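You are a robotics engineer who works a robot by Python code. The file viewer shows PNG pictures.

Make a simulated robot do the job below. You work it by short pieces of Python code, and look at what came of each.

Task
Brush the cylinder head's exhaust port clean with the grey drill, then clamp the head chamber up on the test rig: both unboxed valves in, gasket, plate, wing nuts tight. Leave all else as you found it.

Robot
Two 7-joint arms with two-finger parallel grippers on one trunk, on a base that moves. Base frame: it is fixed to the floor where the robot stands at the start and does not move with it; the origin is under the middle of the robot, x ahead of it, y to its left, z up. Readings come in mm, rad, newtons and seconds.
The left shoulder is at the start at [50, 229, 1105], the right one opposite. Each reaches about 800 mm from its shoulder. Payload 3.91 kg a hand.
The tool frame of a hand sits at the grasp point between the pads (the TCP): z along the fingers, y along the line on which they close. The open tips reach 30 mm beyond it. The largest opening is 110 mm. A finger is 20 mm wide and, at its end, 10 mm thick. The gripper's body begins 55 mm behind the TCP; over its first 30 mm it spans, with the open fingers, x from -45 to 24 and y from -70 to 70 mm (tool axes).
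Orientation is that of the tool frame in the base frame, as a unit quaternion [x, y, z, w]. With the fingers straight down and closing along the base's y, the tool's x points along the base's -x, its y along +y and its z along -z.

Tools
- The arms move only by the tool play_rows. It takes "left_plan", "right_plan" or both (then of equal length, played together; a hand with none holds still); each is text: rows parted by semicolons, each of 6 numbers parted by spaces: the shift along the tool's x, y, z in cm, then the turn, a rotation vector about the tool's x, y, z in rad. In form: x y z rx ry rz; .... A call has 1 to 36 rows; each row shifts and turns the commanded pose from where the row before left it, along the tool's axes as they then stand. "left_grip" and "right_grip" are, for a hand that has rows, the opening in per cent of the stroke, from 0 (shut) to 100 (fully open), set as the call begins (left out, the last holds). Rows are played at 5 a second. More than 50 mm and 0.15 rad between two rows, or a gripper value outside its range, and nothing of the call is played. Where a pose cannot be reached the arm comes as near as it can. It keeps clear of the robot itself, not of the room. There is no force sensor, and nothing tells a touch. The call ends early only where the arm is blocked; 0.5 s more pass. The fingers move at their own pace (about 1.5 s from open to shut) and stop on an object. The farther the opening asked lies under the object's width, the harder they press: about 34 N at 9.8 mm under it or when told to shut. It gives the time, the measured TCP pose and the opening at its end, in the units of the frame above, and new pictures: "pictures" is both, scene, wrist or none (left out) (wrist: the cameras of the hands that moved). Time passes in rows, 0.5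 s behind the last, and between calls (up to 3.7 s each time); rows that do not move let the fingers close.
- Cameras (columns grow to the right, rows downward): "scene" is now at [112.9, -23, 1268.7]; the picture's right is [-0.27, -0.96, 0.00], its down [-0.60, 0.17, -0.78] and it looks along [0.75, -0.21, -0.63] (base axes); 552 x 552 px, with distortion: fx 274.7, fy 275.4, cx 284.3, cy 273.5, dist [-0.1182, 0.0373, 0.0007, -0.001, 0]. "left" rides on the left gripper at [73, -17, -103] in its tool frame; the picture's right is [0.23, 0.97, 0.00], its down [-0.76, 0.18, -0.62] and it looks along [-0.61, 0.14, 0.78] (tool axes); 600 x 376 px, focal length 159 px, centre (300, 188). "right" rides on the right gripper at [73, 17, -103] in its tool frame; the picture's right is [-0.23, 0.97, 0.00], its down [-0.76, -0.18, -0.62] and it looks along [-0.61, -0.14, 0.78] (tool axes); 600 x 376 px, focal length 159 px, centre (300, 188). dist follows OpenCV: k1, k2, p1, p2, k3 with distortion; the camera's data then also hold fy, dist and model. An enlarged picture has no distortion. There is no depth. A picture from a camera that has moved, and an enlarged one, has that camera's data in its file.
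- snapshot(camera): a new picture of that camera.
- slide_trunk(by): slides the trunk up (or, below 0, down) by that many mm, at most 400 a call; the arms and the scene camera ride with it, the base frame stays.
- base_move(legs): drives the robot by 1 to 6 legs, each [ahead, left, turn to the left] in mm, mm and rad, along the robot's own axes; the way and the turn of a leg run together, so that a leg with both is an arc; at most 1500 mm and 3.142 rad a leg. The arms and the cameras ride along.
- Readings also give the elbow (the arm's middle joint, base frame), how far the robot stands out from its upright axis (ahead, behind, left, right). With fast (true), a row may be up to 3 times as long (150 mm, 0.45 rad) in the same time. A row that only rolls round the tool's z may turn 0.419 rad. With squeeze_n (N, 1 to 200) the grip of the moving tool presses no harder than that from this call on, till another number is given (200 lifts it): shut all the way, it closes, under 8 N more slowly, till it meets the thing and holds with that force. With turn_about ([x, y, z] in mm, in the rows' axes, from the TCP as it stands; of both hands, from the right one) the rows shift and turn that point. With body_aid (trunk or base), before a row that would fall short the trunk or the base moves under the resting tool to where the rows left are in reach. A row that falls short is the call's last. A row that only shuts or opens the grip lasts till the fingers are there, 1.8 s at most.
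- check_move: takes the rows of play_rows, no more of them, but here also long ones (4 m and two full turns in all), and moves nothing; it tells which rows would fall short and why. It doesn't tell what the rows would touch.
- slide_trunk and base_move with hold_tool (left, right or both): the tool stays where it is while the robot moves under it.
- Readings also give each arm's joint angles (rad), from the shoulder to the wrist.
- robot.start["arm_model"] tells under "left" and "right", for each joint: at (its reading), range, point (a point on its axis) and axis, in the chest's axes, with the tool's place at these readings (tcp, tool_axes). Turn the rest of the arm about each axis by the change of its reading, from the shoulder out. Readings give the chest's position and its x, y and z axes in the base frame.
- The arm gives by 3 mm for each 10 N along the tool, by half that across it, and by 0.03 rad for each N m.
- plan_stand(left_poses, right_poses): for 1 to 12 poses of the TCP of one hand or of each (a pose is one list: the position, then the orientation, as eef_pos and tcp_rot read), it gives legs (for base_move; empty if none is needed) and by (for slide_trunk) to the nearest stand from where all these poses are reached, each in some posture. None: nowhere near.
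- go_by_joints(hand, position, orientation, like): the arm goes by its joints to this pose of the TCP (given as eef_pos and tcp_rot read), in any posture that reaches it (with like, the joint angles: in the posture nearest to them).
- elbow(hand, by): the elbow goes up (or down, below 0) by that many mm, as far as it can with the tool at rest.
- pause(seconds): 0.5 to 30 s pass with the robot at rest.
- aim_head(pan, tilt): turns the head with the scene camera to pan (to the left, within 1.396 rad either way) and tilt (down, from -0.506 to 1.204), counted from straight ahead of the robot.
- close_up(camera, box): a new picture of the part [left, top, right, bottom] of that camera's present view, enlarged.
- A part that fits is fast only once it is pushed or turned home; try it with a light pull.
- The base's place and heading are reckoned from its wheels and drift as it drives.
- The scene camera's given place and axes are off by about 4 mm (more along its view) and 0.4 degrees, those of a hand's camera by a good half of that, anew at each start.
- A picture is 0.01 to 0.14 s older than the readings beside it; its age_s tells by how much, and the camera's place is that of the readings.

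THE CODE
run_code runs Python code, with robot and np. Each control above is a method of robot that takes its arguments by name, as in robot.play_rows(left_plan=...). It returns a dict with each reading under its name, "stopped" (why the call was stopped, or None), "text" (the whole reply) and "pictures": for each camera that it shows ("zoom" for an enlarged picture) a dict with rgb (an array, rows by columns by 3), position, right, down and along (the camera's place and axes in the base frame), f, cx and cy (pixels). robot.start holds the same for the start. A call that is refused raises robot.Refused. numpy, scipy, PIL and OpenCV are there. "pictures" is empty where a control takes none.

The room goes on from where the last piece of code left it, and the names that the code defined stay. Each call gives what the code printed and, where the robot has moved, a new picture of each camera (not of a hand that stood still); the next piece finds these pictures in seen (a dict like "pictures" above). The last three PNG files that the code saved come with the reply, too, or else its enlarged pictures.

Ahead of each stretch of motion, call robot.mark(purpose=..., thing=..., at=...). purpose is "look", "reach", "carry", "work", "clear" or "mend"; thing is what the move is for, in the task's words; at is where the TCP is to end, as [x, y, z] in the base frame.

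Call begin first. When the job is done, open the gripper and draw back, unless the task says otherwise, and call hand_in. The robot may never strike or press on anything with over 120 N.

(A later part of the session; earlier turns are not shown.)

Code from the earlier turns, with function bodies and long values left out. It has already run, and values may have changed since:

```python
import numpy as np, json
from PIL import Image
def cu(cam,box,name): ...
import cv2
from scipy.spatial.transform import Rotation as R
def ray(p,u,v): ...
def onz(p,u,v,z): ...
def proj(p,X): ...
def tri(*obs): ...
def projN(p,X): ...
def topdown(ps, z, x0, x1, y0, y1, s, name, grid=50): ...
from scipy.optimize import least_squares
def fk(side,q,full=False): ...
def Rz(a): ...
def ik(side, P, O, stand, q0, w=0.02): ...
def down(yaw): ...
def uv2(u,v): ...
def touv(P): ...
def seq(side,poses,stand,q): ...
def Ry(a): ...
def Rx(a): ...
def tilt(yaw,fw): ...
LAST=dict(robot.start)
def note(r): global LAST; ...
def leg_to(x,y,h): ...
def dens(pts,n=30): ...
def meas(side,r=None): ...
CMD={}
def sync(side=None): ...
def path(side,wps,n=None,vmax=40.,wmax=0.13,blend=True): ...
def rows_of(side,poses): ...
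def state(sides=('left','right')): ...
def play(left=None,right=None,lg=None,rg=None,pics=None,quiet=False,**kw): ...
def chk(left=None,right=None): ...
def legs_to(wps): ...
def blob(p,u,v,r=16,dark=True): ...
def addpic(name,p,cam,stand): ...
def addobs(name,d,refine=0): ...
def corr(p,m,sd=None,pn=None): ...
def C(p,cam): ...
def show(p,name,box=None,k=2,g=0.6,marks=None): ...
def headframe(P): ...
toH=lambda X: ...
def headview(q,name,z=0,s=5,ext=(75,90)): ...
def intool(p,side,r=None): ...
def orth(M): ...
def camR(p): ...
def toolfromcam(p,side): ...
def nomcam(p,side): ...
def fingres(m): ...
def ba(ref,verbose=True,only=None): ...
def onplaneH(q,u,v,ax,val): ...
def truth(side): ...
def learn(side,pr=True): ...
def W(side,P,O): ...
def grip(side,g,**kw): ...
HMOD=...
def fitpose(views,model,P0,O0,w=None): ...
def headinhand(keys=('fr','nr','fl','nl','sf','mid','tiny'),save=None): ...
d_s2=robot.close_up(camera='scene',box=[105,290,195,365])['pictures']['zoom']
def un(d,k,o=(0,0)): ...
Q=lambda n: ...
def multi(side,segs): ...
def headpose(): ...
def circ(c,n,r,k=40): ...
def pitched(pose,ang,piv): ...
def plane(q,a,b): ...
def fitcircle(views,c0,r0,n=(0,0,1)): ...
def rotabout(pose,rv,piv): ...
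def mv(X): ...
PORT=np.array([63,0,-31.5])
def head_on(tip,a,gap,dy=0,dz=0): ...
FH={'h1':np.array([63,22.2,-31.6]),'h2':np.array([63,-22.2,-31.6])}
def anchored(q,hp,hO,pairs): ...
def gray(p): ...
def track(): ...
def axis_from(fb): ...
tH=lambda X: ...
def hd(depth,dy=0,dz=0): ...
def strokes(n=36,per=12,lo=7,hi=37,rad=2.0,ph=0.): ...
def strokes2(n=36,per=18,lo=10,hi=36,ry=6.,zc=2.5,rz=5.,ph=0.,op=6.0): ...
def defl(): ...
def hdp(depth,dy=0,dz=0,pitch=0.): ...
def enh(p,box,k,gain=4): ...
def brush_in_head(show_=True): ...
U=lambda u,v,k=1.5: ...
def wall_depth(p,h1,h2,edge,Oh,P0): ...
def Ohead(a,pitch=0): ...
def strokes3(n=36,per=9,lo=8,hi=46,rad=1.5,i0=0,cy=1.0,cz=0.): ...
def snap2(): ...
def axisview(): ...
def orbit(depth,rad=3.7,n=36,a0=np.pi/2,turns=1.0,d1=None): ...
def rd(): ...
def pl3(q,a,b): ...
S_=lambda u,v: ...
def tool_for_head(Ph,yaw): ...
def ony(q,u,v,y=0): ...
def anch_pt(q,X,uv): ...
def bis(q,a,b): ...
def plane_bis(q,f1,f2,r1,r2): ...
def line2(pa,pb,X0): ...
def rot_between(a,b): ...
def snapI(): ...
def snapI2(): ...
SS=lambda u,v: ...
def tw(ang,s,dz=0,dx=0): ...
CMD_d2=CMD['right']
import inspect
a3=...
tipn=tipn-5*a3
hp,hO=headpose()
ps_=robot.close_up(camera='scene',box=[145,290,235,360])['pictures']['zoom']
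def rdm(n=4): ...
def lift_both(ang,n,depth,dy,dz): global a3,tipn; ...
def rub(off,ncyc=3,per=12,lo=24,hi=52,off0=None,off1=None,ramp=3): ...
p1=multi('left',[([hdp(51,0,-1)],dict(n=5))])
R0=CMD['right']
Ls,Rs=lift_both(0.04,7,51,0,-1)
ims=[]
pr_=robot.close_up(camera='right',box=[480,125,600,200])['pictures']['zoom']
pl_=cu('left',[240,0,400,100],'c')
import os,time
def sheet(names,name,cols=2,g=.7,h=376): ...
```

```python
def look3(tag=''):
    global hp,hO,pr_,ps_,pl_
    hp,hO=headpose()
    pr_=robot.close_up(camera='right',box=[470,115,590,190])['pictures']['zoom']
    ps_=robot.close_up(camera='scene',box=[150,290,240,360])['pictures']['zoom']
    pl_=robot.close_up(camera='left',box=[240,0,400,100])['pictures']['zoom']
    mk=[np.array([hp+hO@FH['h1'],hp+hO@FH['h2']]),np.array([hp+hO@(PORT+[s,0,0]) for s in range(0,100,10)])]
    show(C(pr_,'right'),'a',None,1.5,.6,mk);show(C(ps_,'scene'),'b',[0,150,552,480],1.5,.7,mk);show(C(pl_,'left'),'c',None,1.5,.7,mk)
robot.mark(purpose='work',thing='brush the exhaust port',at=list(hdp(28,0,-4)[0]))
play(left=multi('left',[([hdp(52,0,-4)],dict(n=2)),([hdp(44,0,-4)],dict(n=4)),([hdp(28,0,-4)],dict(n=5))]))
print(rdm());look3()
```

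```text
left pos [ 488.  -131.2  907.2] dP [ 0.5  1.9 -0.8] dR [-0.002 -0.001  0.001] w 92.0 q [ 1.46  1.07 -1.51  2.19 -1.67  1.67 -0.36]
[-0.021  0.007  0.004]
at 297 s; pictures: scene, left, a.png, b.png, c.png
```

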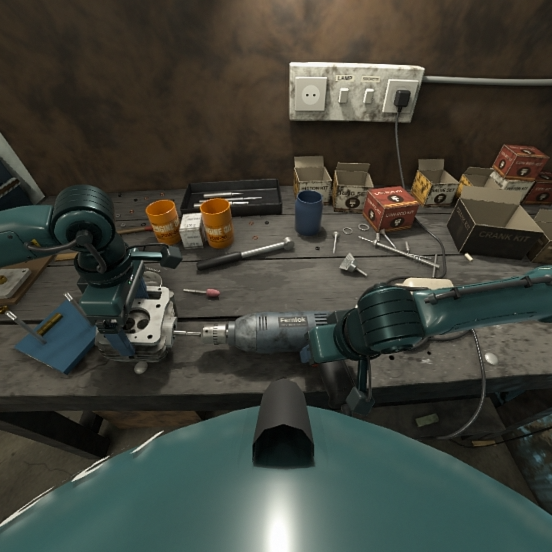

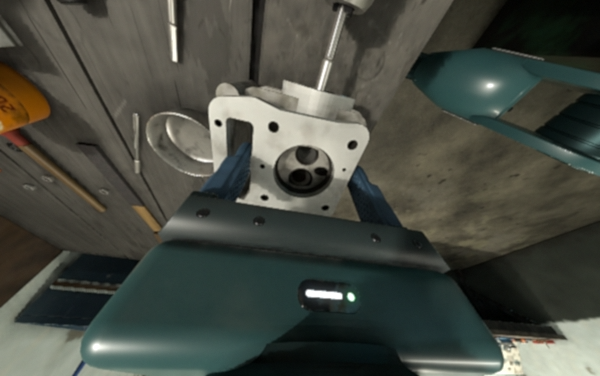

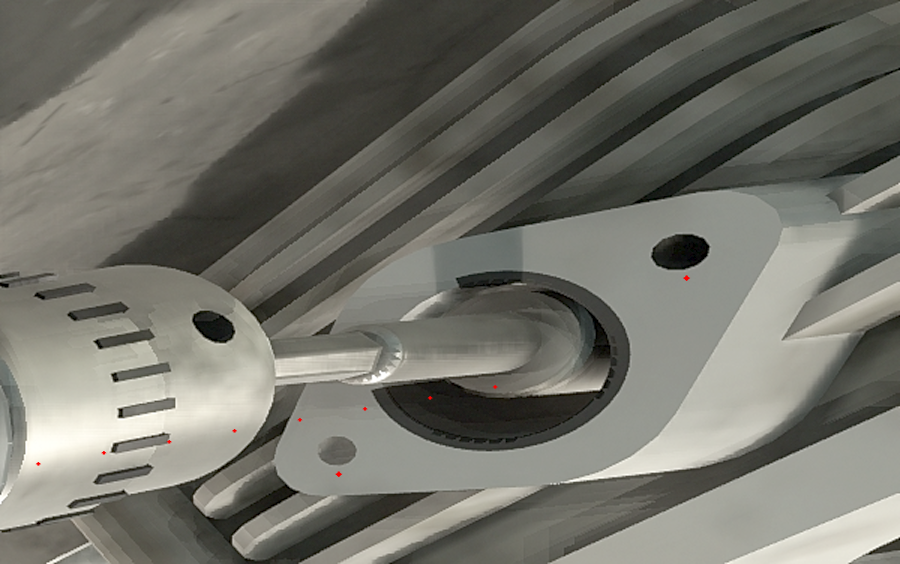

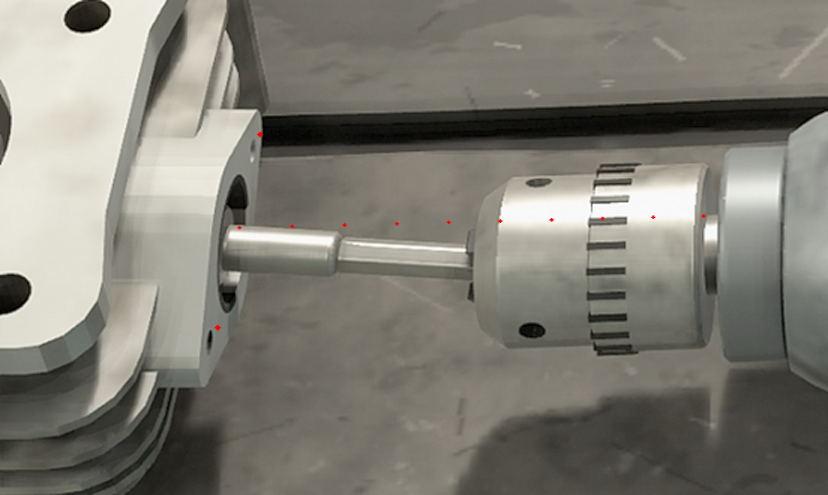

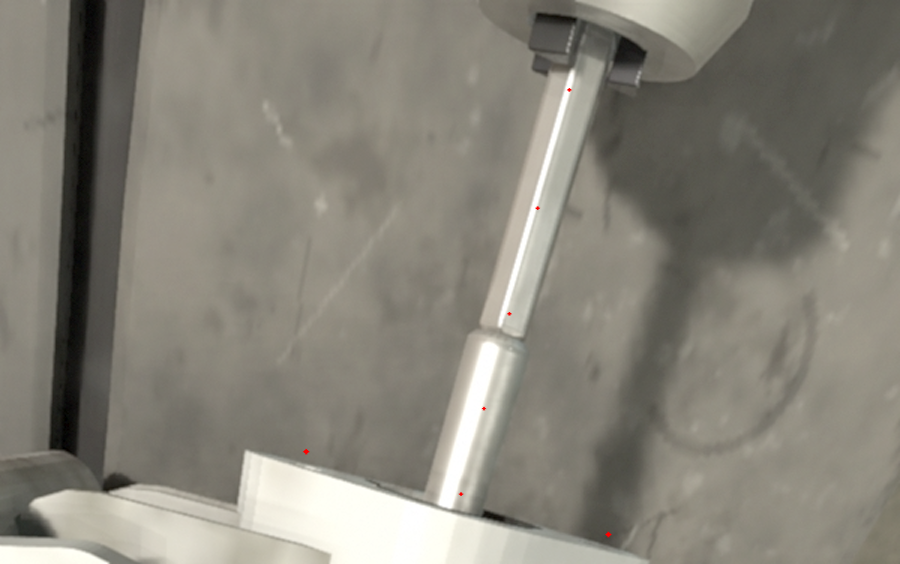

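```python
def reframe(ang):
    global tipn,a3
    pv=np.array([380,-465,800.]);ey=np.cross(a3,[0,0,1.]);ey/=np.linalg.norm(ey)
    M=R.from_rotvec(ey*ang).as_matrix();tipn=pv+M@(tipn-pv);a3=M@a3
reframe(-0.037);print(tipn,a3)
robot.mark(purpose='mend',thing='brush bit: seat it in the chuck with the port',at=list(hdp(52,0,0)[0]))
play(left=multi('left',[([hdp(38,0,3)],dict(n=3))]),quiet=True)
ims=[];snap2()
play(left=multi('left',[([hdp(52,0,0)],dict(n=6))]))
print(rdm());look3()
```

```text
[ 485.707 -159.368  851.728] [0.185 0.981 0.06 ]
left pos [ 485.2 -151.5  896.4] dP [ 1.5  1.7 -1.2] dR [0.005 0.002 0.003] w 92.0 q [ 1.44  1.02 -1.51  2.17 -1.68  1.63 -0.32]
[-0.015  0.007  0.001]
at 301 s; pictures: scene, left, a.png, b.png, c.png
```

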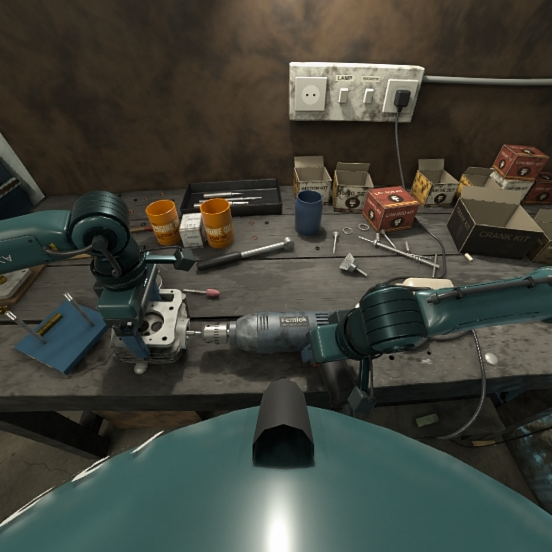

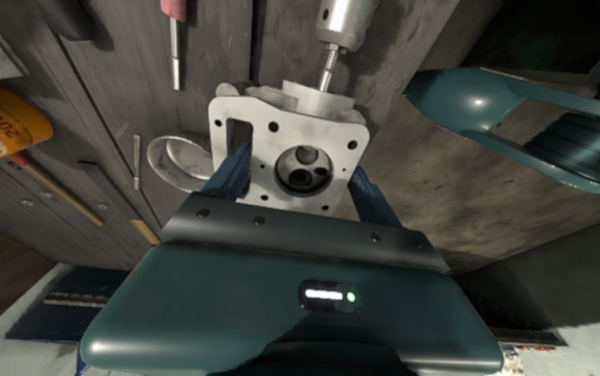

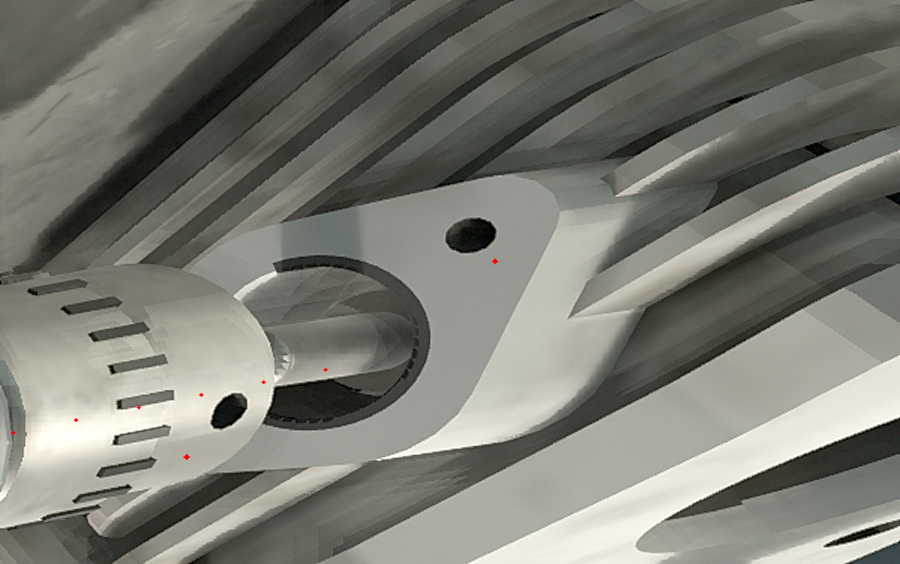

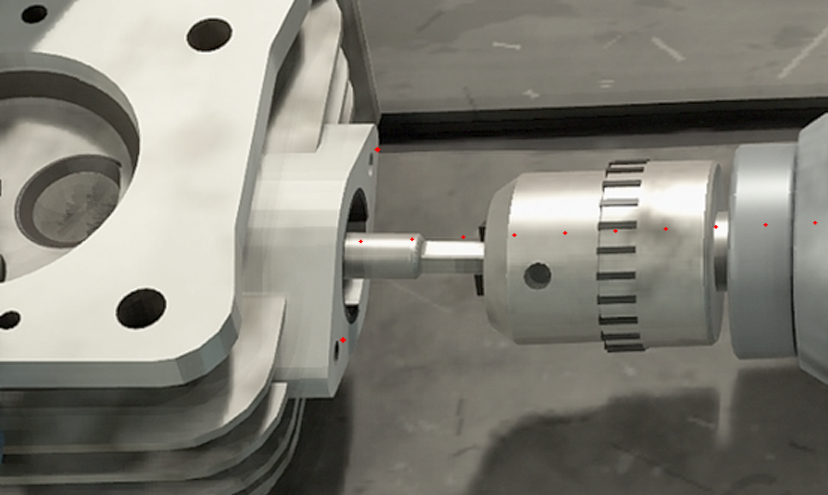

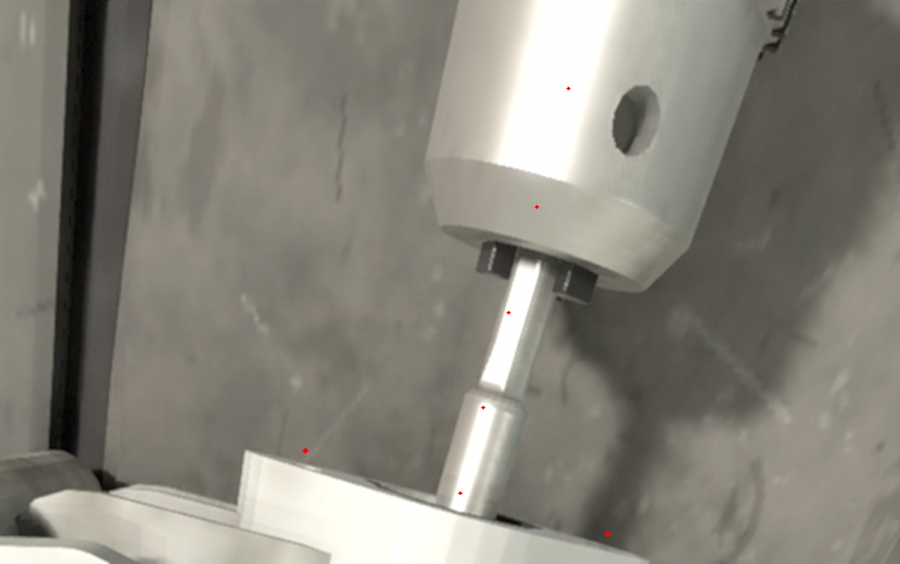

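```python
q=C(d_s2,'scene');k=552/376
print('domes',onz(q,119*k,180*k,801),onz(q,145*k,335*k,801))
Pr,Or=CMD['right'];print('right',Pr.round(1),Or.round(3));print('flat',CMD_d2[0].round(1),CMD_d2[1].round(3))
print('left',CMD['left'][0].round(1),CMD['left'][1].round(3))
for s in ('left',):
    print([(round(j['at'],2),j['range']) for j in robot.start['arm_model'][s]['joints']] if 'joints' in robot.start['arm_model'][s] else robot.start['arm_model'][s])
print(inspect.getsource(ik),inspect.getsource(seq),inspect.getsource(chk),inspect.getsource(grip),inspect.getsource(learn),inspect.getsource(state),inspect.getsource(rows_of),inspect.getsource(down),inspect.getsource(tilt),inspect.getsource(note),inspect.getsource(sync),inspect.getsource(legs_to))
sheet(['d_s1','d_l1','dr_s','c1'],'a',2,h=500)
```

```text
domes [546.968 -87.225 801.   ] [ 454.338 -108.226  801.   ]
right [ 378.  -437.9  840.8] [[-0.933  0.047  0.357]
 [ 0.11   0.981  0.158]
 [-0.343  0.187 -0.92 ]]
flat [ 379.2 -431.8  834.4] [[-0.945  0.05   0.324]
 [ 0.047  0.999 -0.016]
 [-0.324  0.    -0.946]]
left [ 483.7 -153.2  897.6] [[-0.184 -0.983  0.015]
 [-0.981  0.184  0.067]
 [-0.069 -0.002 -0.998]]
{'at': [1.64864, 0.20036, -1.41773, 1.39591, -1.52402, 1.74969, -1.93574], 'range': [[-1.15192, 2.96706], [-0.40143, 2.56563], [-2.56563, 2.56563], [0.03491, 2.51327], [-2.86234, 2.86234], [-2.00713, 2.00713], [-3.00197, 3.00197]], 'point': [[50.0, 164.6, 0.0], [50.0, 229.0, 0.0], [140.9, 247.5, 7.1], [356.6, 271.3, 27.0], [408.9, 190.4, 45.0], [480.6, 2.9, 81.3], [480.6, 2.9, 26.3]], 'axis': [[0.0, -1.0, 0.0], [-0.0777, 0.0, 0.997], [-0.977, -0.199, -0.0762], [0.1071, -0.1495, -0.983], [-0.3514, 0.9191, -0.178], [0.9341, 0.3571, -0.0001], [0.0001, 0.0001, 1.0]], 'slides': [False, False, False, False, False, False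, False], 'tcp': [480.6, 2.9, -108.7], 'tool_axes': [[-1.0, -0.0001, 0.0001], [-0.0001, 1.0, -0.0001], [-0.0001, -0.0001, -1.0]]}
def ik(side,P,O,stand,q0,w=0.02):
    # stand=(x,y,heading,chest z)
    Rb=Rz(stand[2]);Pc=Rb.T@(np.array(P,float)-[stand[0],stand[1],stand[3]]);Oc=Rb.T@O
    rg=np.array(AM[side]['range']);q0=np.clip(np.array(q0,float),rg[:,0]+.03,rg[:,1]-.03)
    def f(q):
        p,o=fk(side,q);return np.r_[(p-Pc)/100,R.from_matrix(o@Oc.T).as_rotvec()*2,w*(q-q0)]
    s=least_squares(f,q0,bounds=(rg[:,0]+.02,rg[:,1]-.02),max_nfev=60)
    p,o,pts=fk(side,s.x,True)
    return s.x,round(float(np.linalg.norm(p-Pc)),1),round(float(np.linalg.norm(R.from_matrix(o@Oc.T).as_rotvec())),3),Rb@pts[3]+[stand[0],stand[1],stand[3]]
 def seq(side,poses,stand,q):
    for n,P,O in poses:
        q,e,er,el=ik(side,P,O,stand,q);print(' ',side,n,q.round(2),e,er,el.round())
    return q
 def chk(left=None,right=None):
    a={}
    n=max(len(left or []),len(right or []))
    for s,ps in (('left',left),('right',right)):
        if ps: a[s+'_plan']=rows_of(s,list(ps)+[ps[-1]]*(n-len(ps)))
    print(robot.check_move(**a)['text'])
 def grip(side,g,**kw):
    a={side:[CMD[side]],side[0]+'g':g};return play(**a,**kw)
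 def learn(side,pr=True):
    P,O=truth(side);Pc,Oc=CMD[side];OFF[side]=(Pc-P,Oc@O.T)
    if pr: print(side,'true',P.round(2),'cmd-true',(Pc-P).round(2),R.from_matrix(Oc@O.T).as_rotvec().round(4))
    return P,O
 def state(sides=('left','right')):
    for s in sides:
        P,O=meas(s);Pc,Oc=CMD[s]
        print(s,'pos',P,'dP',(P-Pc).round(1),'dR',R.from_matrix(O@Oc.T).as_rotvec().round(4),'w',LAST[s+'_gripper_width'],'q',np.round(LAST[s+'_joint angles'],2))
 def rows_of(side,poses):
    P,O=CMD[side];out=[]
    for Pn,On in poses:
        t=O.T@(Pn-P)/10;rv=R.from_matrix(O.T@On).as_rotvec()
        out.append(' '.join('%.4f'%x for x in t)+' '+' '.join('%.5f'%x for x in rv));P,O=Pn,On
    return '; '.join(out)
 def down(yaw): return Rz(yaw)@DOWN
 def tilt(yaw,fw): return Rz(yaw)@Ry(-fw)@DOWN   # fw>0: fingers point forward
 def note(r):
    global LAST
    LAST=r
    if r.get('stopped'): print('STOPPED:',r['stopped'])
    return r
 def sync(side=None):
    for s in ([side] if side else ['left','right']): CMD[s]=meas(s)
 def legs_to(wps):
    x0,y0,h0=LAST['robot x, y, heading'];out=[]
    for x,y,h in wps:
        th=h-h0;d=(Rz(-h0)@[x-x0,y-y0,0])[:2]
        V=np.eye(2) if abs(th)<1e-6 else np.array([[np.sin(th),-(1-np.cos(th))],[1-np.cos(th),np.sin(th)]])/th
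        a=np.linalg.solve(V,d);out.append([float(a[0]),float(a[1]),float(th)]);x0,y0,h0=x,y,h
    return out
at 301 s; pictures: a.png
```

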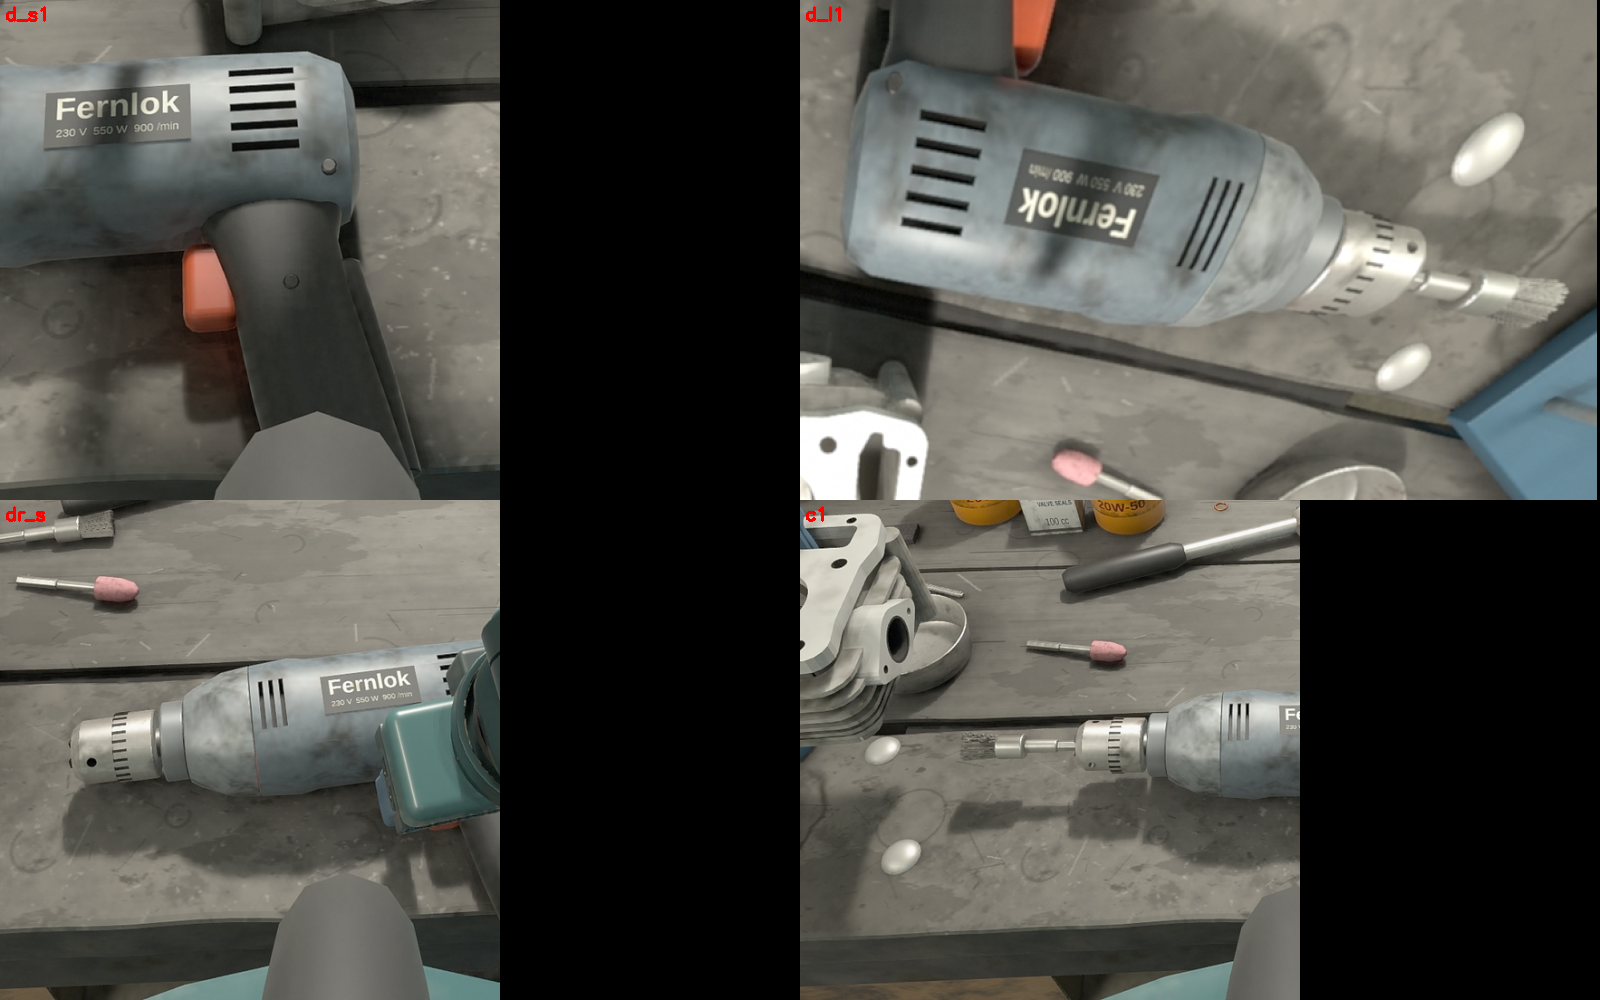

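```python
sheet(['d_r1','zA','h_s1','sa','h_l1','bk'],'a',2,h=420)
st=(69.8,-272.2,-0.273,1106.9);qL=np.array(LAST['left_joint angles'])
ah=np.array([0.185,0.983,0]);yawA=np.arctan2(ah[1],ah[0])
G=np.array([485.7,-159.4,0])-185*ah+[0,0,838]
for nm,O in (('cam to rear',down(yawA)),('cam rear, tilt',tilt(yawA,-0.3)),('cam to head',down(yawA-np.pi))):
    for q7 in (-0.3,2.6,-2.9):
        q0=qL.copy();q0[6]=q7;print(nm,ik('left',G,O,st,q0))
print(G,down(yawA).round(2))
```

```text
cam to rear (array([ 1.332,  0.404, -1.561,  1.866, -1.806,  1.554, -0.02 ]), 0.0, 0.0, array([ 481.709,  -42.329, 1037.717]))
cam to rear (array([ 1.442,  0.399, -1.684,  1.866, -1.733,  1.451,  0.001]), 0.0, 0.0, array([ 487.178,  -45.364, 1067.126]))
cam to rear (array([ 1.084,  0.37 , -1.287,  1.866, -1.984,  1.781, -0.097]), 0.0, 0.0, array([459.505, -45.765, 973.295]))
cam rear, tilt (array([ 1.237,  0.584, -1.485,  1.977, -1.833,  1.29 , -0.109]), 0.0, 0.0, array([ 467.174,   14.471, 1020.1  ]))
cam rear, tilt (array([ 1.382,  0.584, -1.649,  1.978, -1.766,  1.168, -0.078]), 0.0, 0.0, array([ 476.067,   12.084, 1054.782]))
cam rear, tilt (array([ 0.996,  0.537, -1.211,  1.977, -1.956,  1.494, -0.179]), 0.0, 0.0, array([444.857,   8.648, 962.811]))
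cam to head (array([ 0.927,  0.312, -1.112,  1.866, -2.122,  1.925,  2.966]), 0.0, 0.0, array([437.405, -56.151, 933.624]))
cam to head (array([ 0.955,  0.325, -1.143,  1.866, -2.095,  1.9  ,  2.982]), 0.0, 0.0, array([441.841, -53.765, 940.558]))
cam to head (array([ 1.792,  0.288, -2.073,  1.923, -1.574,  1.097, -2.982]), 7.3, 0.075, array([ 484.875,  -76.797, 1163.903]))
[ 451.475 -341.255  838.   ] [[-0.18 -0.98  0.  ]
 [-0.98  0.18  0.  ]
 [ 0.    0.   -1.  ]]
at 301 s; pictures: a.png
```

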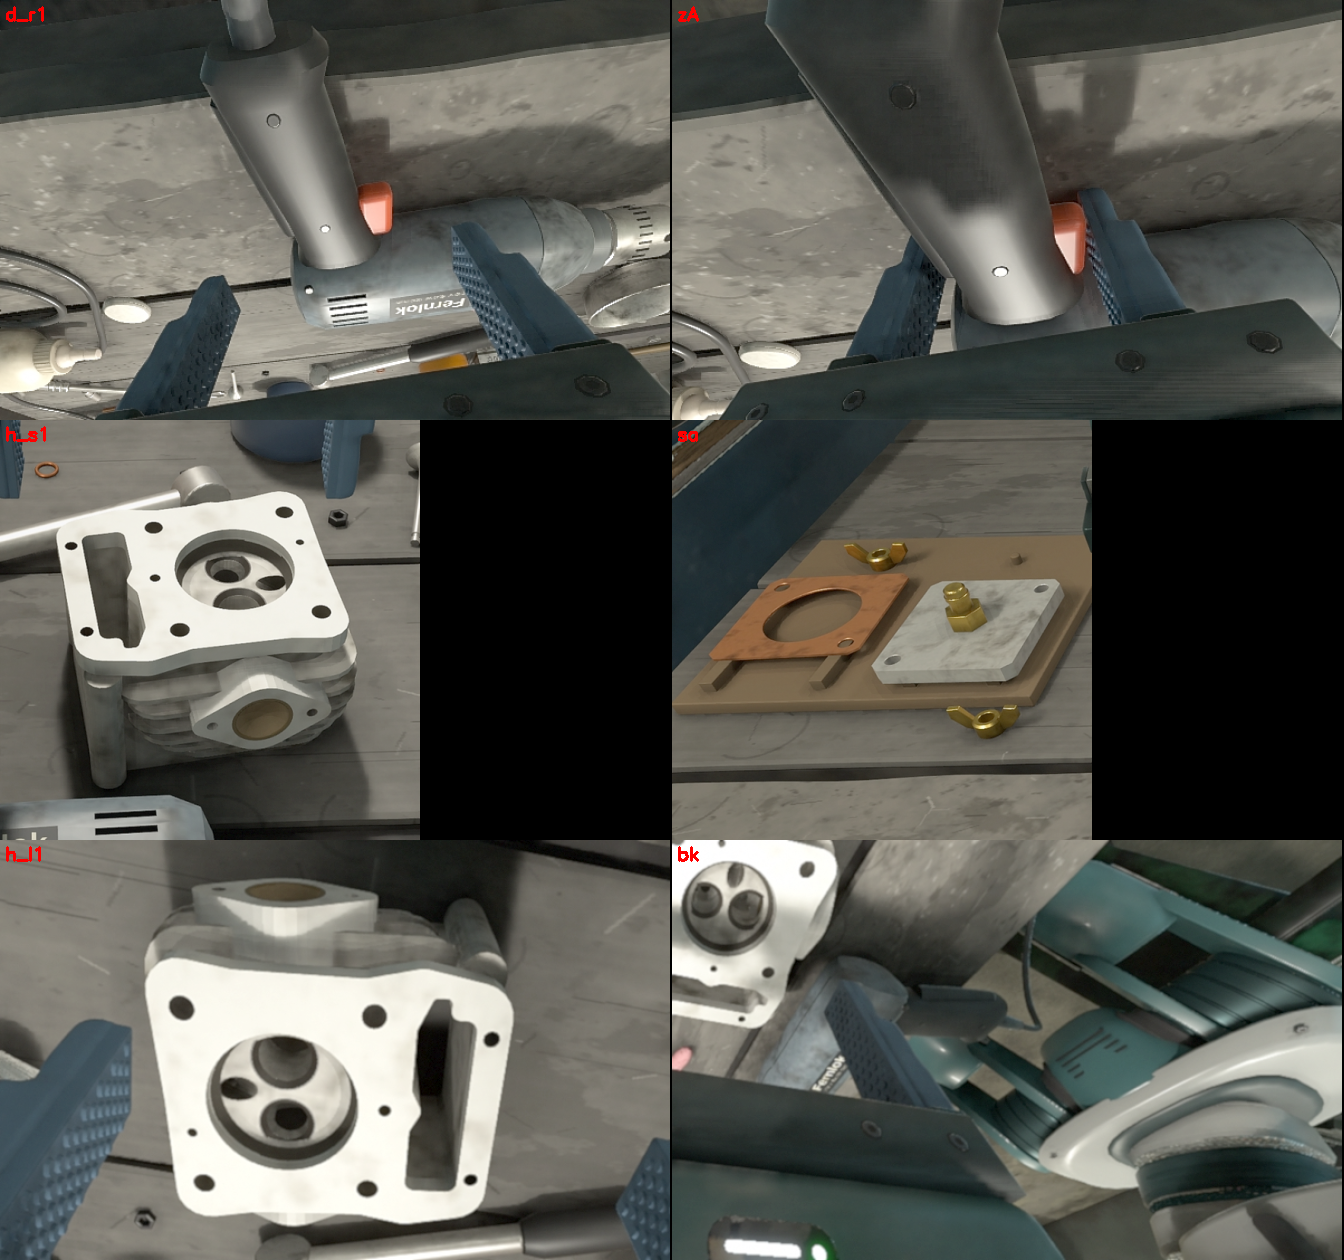

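```python
ah=np.array([0.185,0.983,0]);ah/=np.linalg.norm(ah);el=np.cross(ah,[0,0,1.])
robot.mark(purpose='carry',thing='cylinder head: stand it on the bench for brushing',at=list(CMD['left'][0]+13*el+[0,0,-6]))
sh=13*el
tipn=tipn+sh
Lp=multi('left',[([hdp(52,-1.0,0)],dict(n=5))]);Rp=multi('right',[([(CMD['right'][0]+sh,CMD['right'][1])],dict(n=5))])
play(left=Lp,right=Rp,quiet=True)
# trigger off: rear finger stays put
Pr,Or=CMD['right'];Pr2,Or2=rotabout((Pr,Or),-el*0.04,Pr-28*Or[:,1])
Pr2=Pr2+5.3*Or[:,1]+[0,0,1.5];R_off=(Pr2,Or2)
play(right=multi('right',[([R_off],dict(n=2))])+[R_off]*2,rg=63)
tipn=np.array([tipn[0],tipn[1],845.9])-1.0*el;a3=ah.copy()
play(left=multi('left',[([hdp(47,0,0.5)],dict(n=3)),([hdp(46.5,0,-2.0)],dict(n=2))]))
print(defl(),rdm());look3();print(hp,hO.round(3))
```

```text
right pos [ 391.6 -434.5  840.5] dP [ 0.5  0.4 -1.7] dR [-0.003  0.008 -0.003] w 70.5 q [ 1.35  0.68 -1.73  2.28  0.92 -1.28  1.51]
left pos [ 497.7 -146.5  893.1] dP [0.7 0.9 3.9] dR [0.002 0.004 0.   ] w 92.0 q [ 1.41  1.06 -1.49  2.13 -1.67  1.57 -0.41]
(array([2.2, 1.2, 4. ]), array([ 0.003,  0.001, -0.001])) [ 0.002  0.005 -0.005]
[ 499.397 -145.502  881.198] [[-0.184  0.983  0.001]
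 [-0.983 -0.184 -0.008]
 [-0.008 -0.003  1.   ]]
at 305 s; pictures: scene, right, left, a.png, b.png, c.png
```

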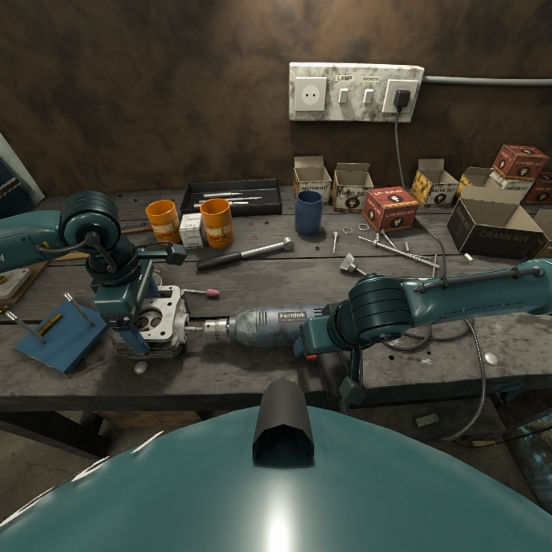

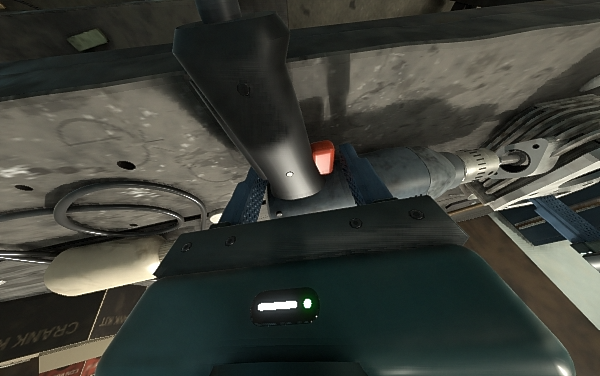

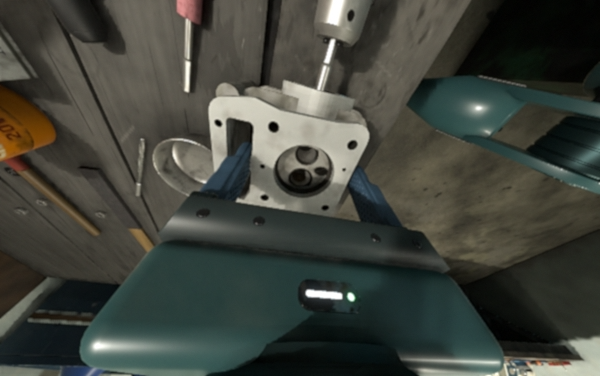

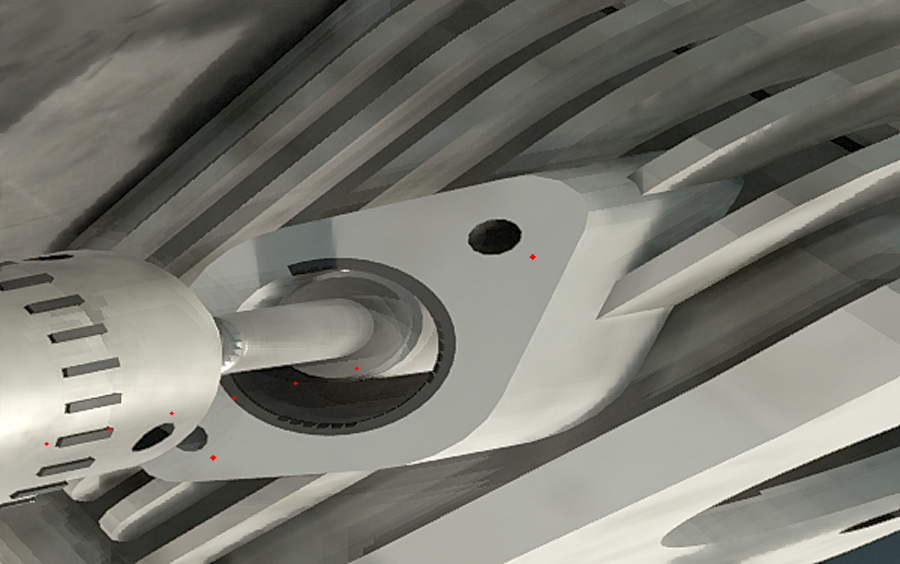

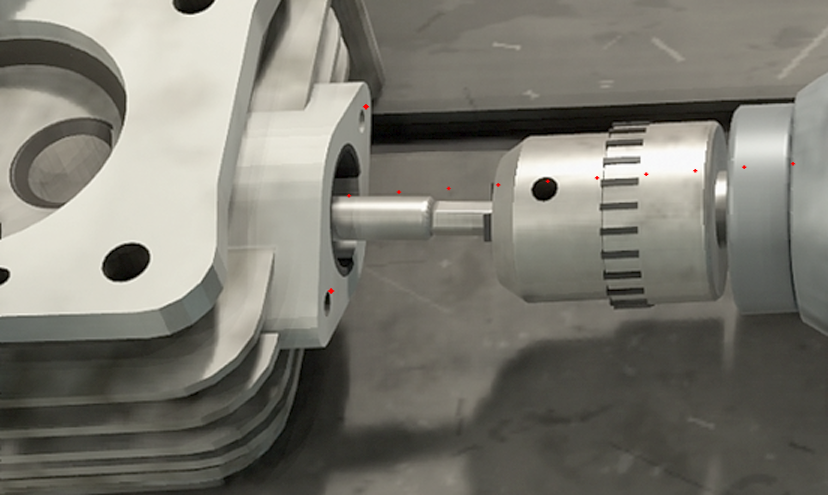

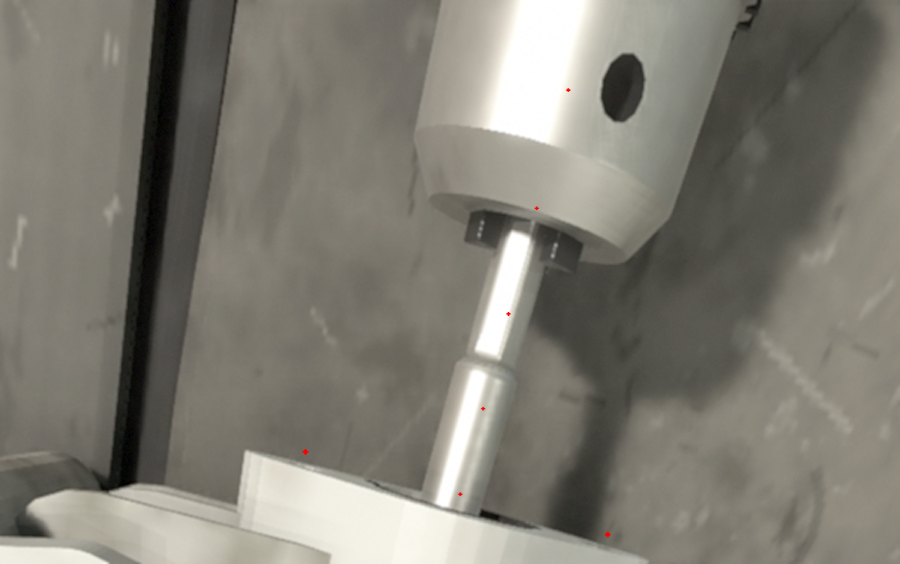

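```python
z=headinhand(save='a');hp,hO=headpose();print(hp,hO.round(4))
HB=(hp.copy(),hO.copy())
sA=robot.close_up(camera='scene',box=[165,300,245,360])['pictures']['zoom']
lA=robot.close_up(camera='left',box=[250,0,410,100])['pictures']['zoom']
rA=robot.close_up(camera='right',box=[455,125,565,195])['pictures']['zoom']
sB=robot.close_up(camera='scene',box=[180,270,350,390])['pictures']['zoom']
ax_=np.array([hp+hO@(PORT+[s,0,-6]) for s in range(0,300,20)])
show(C(sB,'scene'),'b',None,1.5,.7,[ax_,ax_+35*el,ax_-35*el])
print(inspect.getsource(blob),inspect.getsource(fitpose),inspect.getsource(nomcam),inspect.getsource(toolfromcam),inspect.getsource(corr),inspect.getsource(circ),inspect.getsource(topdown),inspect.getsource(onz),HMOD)
```

```text
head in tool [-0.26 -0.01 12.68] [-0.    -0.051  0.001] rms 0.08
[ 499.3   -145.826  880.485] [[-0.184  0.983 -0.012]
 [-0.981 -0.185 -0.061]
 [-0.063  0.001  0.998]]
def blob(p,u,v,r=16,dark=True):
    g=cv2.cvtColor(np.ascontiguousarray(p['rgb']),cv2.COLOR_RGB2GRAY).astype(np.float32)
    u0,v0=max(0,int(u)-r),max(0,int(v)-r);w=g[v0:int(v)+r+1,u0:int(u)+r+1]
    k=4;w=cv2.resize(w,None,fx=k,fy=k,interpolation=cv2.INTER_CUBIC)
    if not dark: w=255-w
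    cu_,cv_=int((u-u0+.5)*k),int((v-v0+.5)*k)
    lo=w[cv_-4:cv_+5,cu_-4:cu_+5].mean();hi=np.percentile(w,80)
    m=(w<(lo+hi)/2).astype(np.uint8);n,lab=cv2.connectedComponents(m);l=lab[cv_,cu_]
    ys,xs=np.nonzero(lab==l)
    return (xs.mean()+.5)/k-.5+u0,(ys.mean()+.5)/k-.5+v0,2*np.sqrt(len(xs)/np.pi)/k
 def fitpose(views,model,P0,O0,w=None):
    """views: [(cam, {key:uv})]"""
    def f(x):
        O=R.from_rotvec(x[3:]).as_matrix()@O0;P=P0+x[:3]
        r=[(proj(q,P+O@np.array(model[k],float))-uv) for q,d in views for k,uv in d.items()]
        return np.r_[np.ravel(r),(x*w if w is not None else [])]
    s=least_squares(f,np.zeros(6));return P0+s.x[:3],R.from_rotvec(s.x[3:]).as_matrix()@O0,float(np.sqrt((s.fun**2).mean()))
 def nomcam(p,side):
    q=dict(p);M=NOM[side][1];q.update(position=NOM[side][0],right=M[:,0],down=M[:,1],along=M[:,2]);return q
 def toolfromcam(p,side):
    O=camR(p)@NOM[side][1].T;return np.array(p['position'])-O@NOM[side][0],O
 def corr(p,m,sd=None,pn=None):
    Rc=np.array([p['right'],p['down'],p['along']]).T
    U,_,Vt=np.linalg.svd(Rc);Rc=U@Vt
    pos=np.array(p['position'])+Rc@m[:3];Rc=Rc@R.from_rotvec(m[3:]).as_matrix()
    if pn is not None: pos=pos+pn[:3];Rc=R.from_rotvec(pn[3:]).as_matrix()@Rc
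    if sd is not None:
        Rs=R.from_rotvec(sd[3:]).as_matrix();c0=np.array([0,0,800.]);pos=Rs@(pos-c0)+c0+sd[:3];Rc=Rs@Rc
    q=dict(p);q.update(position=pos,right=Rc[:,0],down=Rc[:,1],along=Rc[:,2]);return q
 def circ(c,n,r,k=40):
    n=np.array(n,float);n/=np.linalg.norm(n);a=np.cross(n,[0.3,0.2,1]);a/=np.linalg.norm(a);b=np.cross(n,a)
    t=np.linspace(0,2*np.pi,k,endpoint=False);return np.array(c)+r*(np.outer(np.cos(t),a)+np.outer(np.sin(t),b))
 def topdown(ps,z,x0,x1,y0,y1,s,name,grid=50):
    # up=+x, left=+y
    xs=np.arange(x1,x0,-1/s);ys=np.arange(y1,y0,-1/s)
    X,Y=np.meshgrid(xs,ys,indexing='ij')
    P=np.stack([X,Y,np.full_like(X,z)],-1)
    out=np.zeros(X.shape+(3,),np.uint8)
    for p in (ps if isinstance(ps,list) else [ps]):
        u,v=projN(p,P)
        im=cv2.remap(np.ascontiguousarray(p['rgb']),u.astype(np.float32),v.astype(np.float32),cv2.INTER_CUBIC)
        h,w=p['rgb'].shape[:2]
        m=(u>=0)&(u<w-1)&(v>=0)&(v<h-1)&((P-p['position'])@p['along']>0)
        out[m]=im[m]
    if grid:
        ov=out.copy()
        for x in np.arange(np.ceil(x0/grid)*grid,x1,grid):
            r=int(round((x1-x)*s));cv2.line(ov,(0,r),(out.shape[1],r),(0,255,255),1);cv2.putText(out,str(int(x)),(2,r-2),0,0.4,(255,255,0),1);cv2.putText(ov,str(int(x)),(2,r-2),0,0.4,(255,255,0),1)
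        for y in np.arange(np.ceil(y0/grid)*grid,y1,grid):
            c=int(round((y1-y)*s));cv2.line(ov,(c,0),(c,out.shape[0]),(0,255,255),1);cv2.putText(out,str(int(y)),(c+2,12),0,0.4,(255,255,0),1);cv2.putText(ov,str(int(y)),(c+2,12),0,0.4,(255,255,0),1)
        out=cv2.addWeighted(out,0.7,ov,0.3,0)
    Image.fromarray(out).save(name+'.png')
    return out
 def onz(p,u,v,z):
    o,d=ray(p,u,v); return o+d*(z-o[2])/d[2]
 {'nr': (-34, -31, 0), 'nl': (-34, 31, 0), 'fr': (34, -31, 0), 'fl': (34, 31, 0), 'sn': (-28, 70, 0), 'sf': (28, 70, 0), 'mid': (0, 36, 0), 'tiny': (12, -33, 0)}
at 305 s; pictures: a.png, b.png
```

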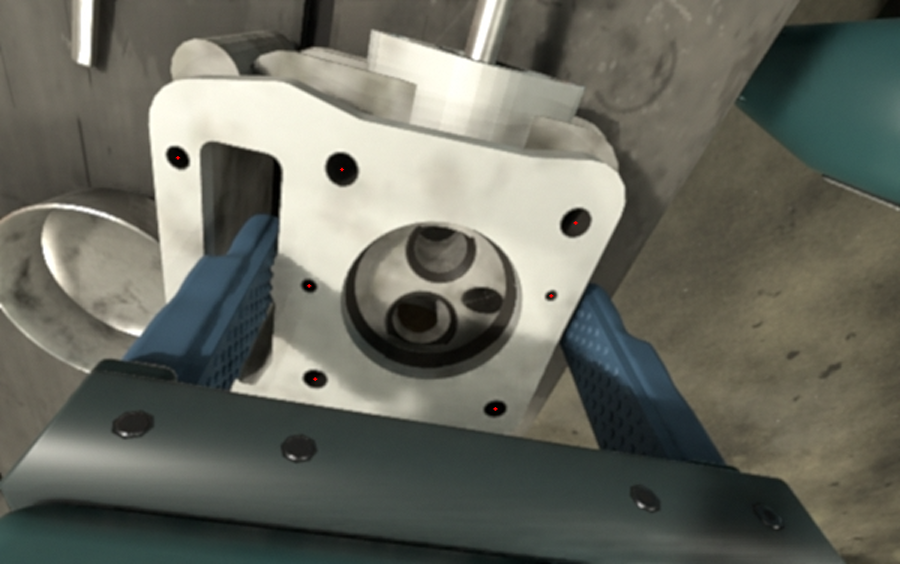

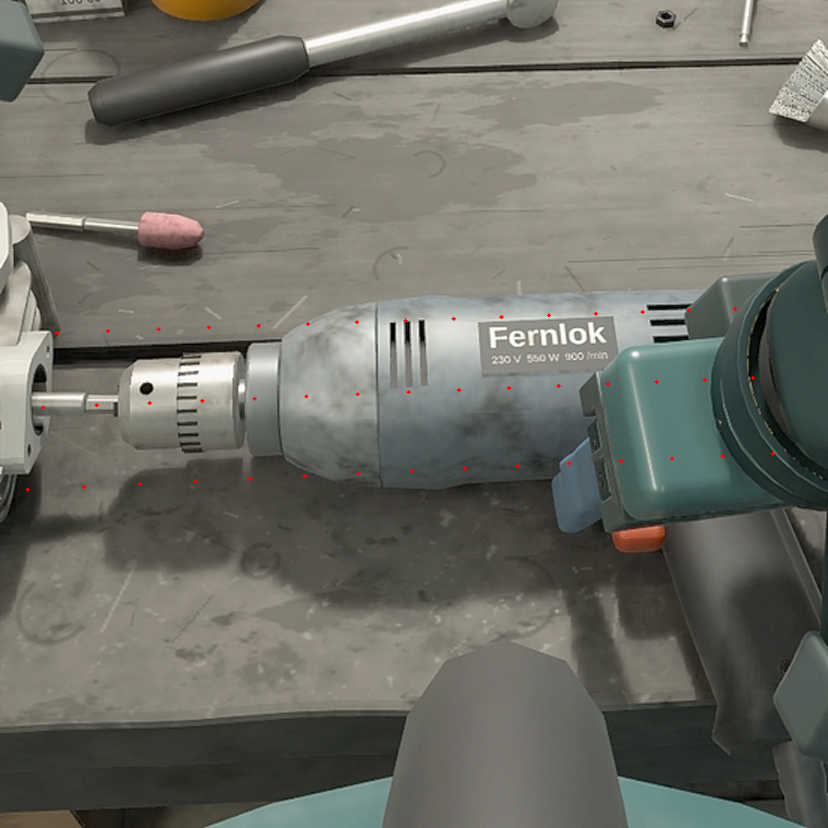

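```python
from scipy.ndimage import map_coordinates,gaussian_filter
def gray(p,s=0.8): return gaussian_filter((p['rgb'].astype(float).mean(2)/255.)**.6,s)
def sil(q,A,a,r):
    v=A-np.array(q['position']);n=np.cross(a,v);n/=np.linalg.norm(n);vp=v-(v@a)*a;d=np.linalg.norm(vp);k=r/d
    return [A+r*(sg*n*np.sqrt(1-k*k)-vp/d*k) for sg in (1,-1)]
def edges(q,A0,a,stations,w=2.0):
    g=gray(q);out=[]
    for s,key,r in stations:
        for sg,(X,X2,Xo) in enumerate(zip(sil(q,A0+s*a,a,r),sil(q,A0+(s+1)*a,a,r),sil(q,A0+s*a,a,r+1))):
            u=proj(q,X);t=proj(q,X2)-u;n=np.array([-t[1],t[0]])/np.linalg.norm(t);sc=(proj(q,Xo)-u)@n;n=n*np.sign(sc);sc=abs(sc)
            if not(5<u[0]<g.shape[1]-5 and 5<u[1]<g.shape[0]-5): continue
            ts=np.arange(-w*sc,w*sc,.25);pr=np.mean([map_coordinates(g,[(u[1]+k*t[1]+ts*n[1]),(u[0]+k*t[0]+ts*n[0])],order=1,mode='nearest') for k in (-.7,0,.7)],0)
            d=np.abs(np.gradient(pr));i=np.argmax(d[2:-2])+2
            out.append((s,key,sg,u+ts[i]*n,n,sc,d[i]))
    return out
def fitaxis(views,A0,a,RAD,it=3,w0=3.,prior=0.02,freeR=True):
    keys=list(RAD);e1=np.cross([0,0,1.],a);e1/=np.linalg.norm(e1);e2=np.cross(a,e1)
    for k in range(it):
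        obs=[(q,edges(q,A0,a,[(s,key,RAD[key]) for s,key in st],w0 if k==0 else 1.2)) for q,st in views]
        def un(x):
            aa=a+(x[2]*e1+x[3]*e2)/100;return A0+x[0]*e1+x[1]*e2,aa/np.linalg.norm(aa),{kk:RAD[kk]+x[4+i] for i,kk in enumerate(keys)}
        def f(x):
            A,aa,RR=un(x);return np.r_[[((proj(q,sil(q,A+s*aa,aa,RR[key])[sg])-u)@n)/sc for q,ob in obs for s,key,sg,u,n,sc,d in ob],prior*x[:4],(0.05 if freeR else 10)*x[4:]]
        s_=least_squares(f,np.zeros(4+len(keys)),loss='cauchy',f_scale=.3);A0,a,RAD=un(s_.x)
    return A0,a,RAD,obs,float(np.median(np.abs(s_.fun)))
def holes(q,hp,hO,keys,r=14):
    return [(FH[k],blob(q,*proj(q,hp+hO@FH[k]),r)[:2]) for k in keys]
qs=C(sA,'scene');ql=C(lA,'left');qr=C(rA,'right')
show(qs,'a',[0,130,552,430],1.5,.7,[np.array([hp+hO@X for X in FH.values()]),np.array([hp+hO@np.array(HMOD[k],float) for k in ('fr','fl')])])
show(qr,'b',None,1.5,.7,[np.array([hp+hO@X for X in FH.values()])])
show(ql,'c',None,1.5,.7,[np.array([hp+hO@X for X in FH.values()])])
```

```text
at 305 s; pictures: a.png, b.png, c.png
```

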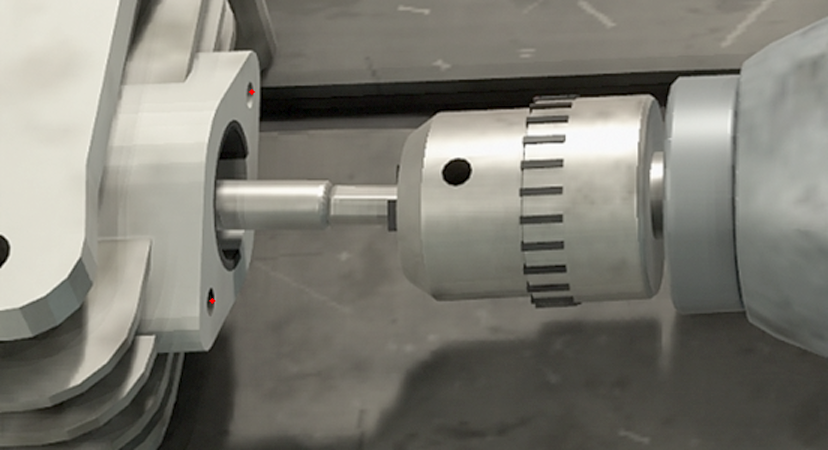

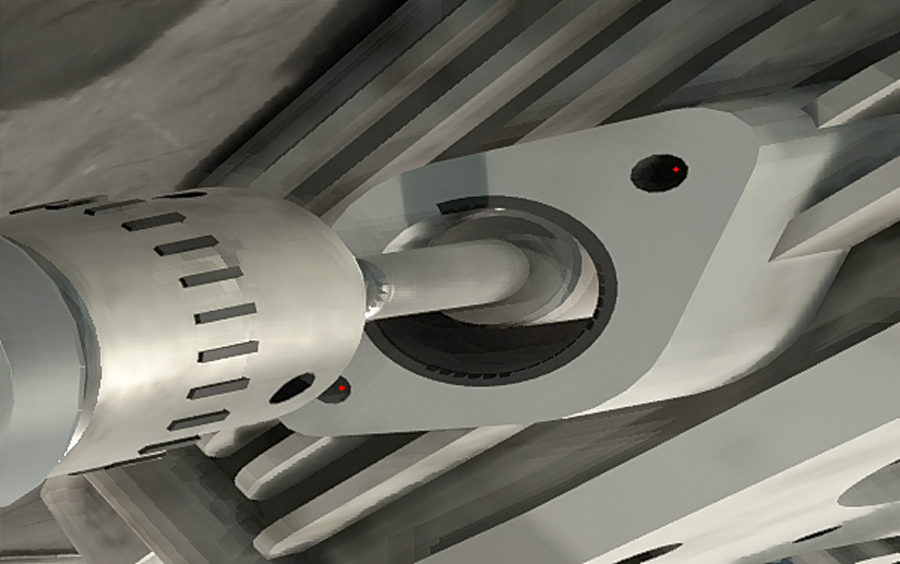

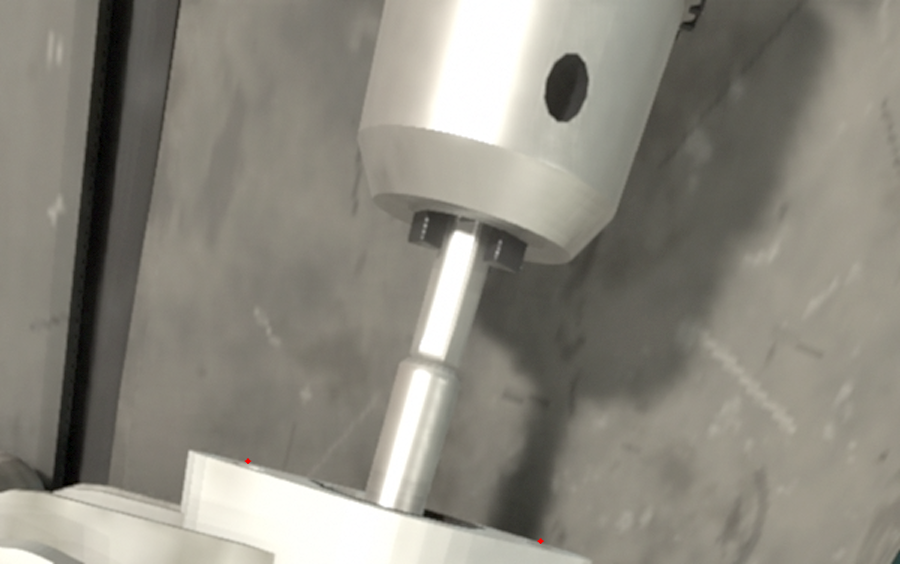

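```python
qs=anchored(C(sA,'scene'),hp,hO,[(FH['h1'],np.array(U(250,96))+[0,130]),(FH['h2'],np.array(U(211,301))+[0,130])])
qr=anchored(C(rA,'right'),hp,hO,[(FH['h2'],U(659,173)),(PORT,U(486,291))])
M0=hp+hO@PORT
A0=M0+[0,0,-3.5];a0=-ah+[0,0,-0.025];a0/=np.linalg.norm(a0)
RAD={'sh':4.5,'ch':18.7,'co':21.5}
stS=[(s,'sh') for s in (5,8,11,14)]+[(s,'ch') for s in (42,45,48,51,68,71,74)]+[(s,'co') for s in (85,88,91)]
stL=[(s,'sh') for s in (5,8,11,14)]+[(s,'ch') for s in (41,43,45,47)]
stR=[(s,'sh') for s in (4,7,10,13)]+[(s,'ch') for s in (42,45,48,51,68,71,74)]
A1,a1,RAD,obs,e=fitaxis([(qs,stS),(ql,stL),(qr,stR)],A0,a0,RAD,it=4)
print(A1,a1,RAD,e,'in head',hO.T@(A1-M0),hO.T@a1)
for (q,ob),nm in zip(obs,'abc'): show(q,nm,None,1.3,.7,[np.array([o[3] for o in ob])])
A2,a2,_,_,e=fitaxis([(qs,stS),(qr,stR)],A1,a1,RAD,it=2,w0=1.5,freeR=False);print('two cams',A2-A1,a2-a1,e)
```

```text
anchor [-0.7  1.7]
anchor [-7.4  1.6]
[ 489.523 -205.916  839.943] [-0.219 -0.975 -0.042] {'sh': np.float64(4.1050804771816125), 'ch': np.float64(18.092585819678668), 'co': np.float64(21.566083587415957)} 0.1930146592117117 in head [ 0.282  1.46  -5.151] [ 0.999 -0.035  0.02 ]
two cams [-0.147  0.025  0.181] [ 0.004 -0.001 -0.006] 0.14693600563846848
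at 305 s; pictures: a.png, b.png, c.png
```

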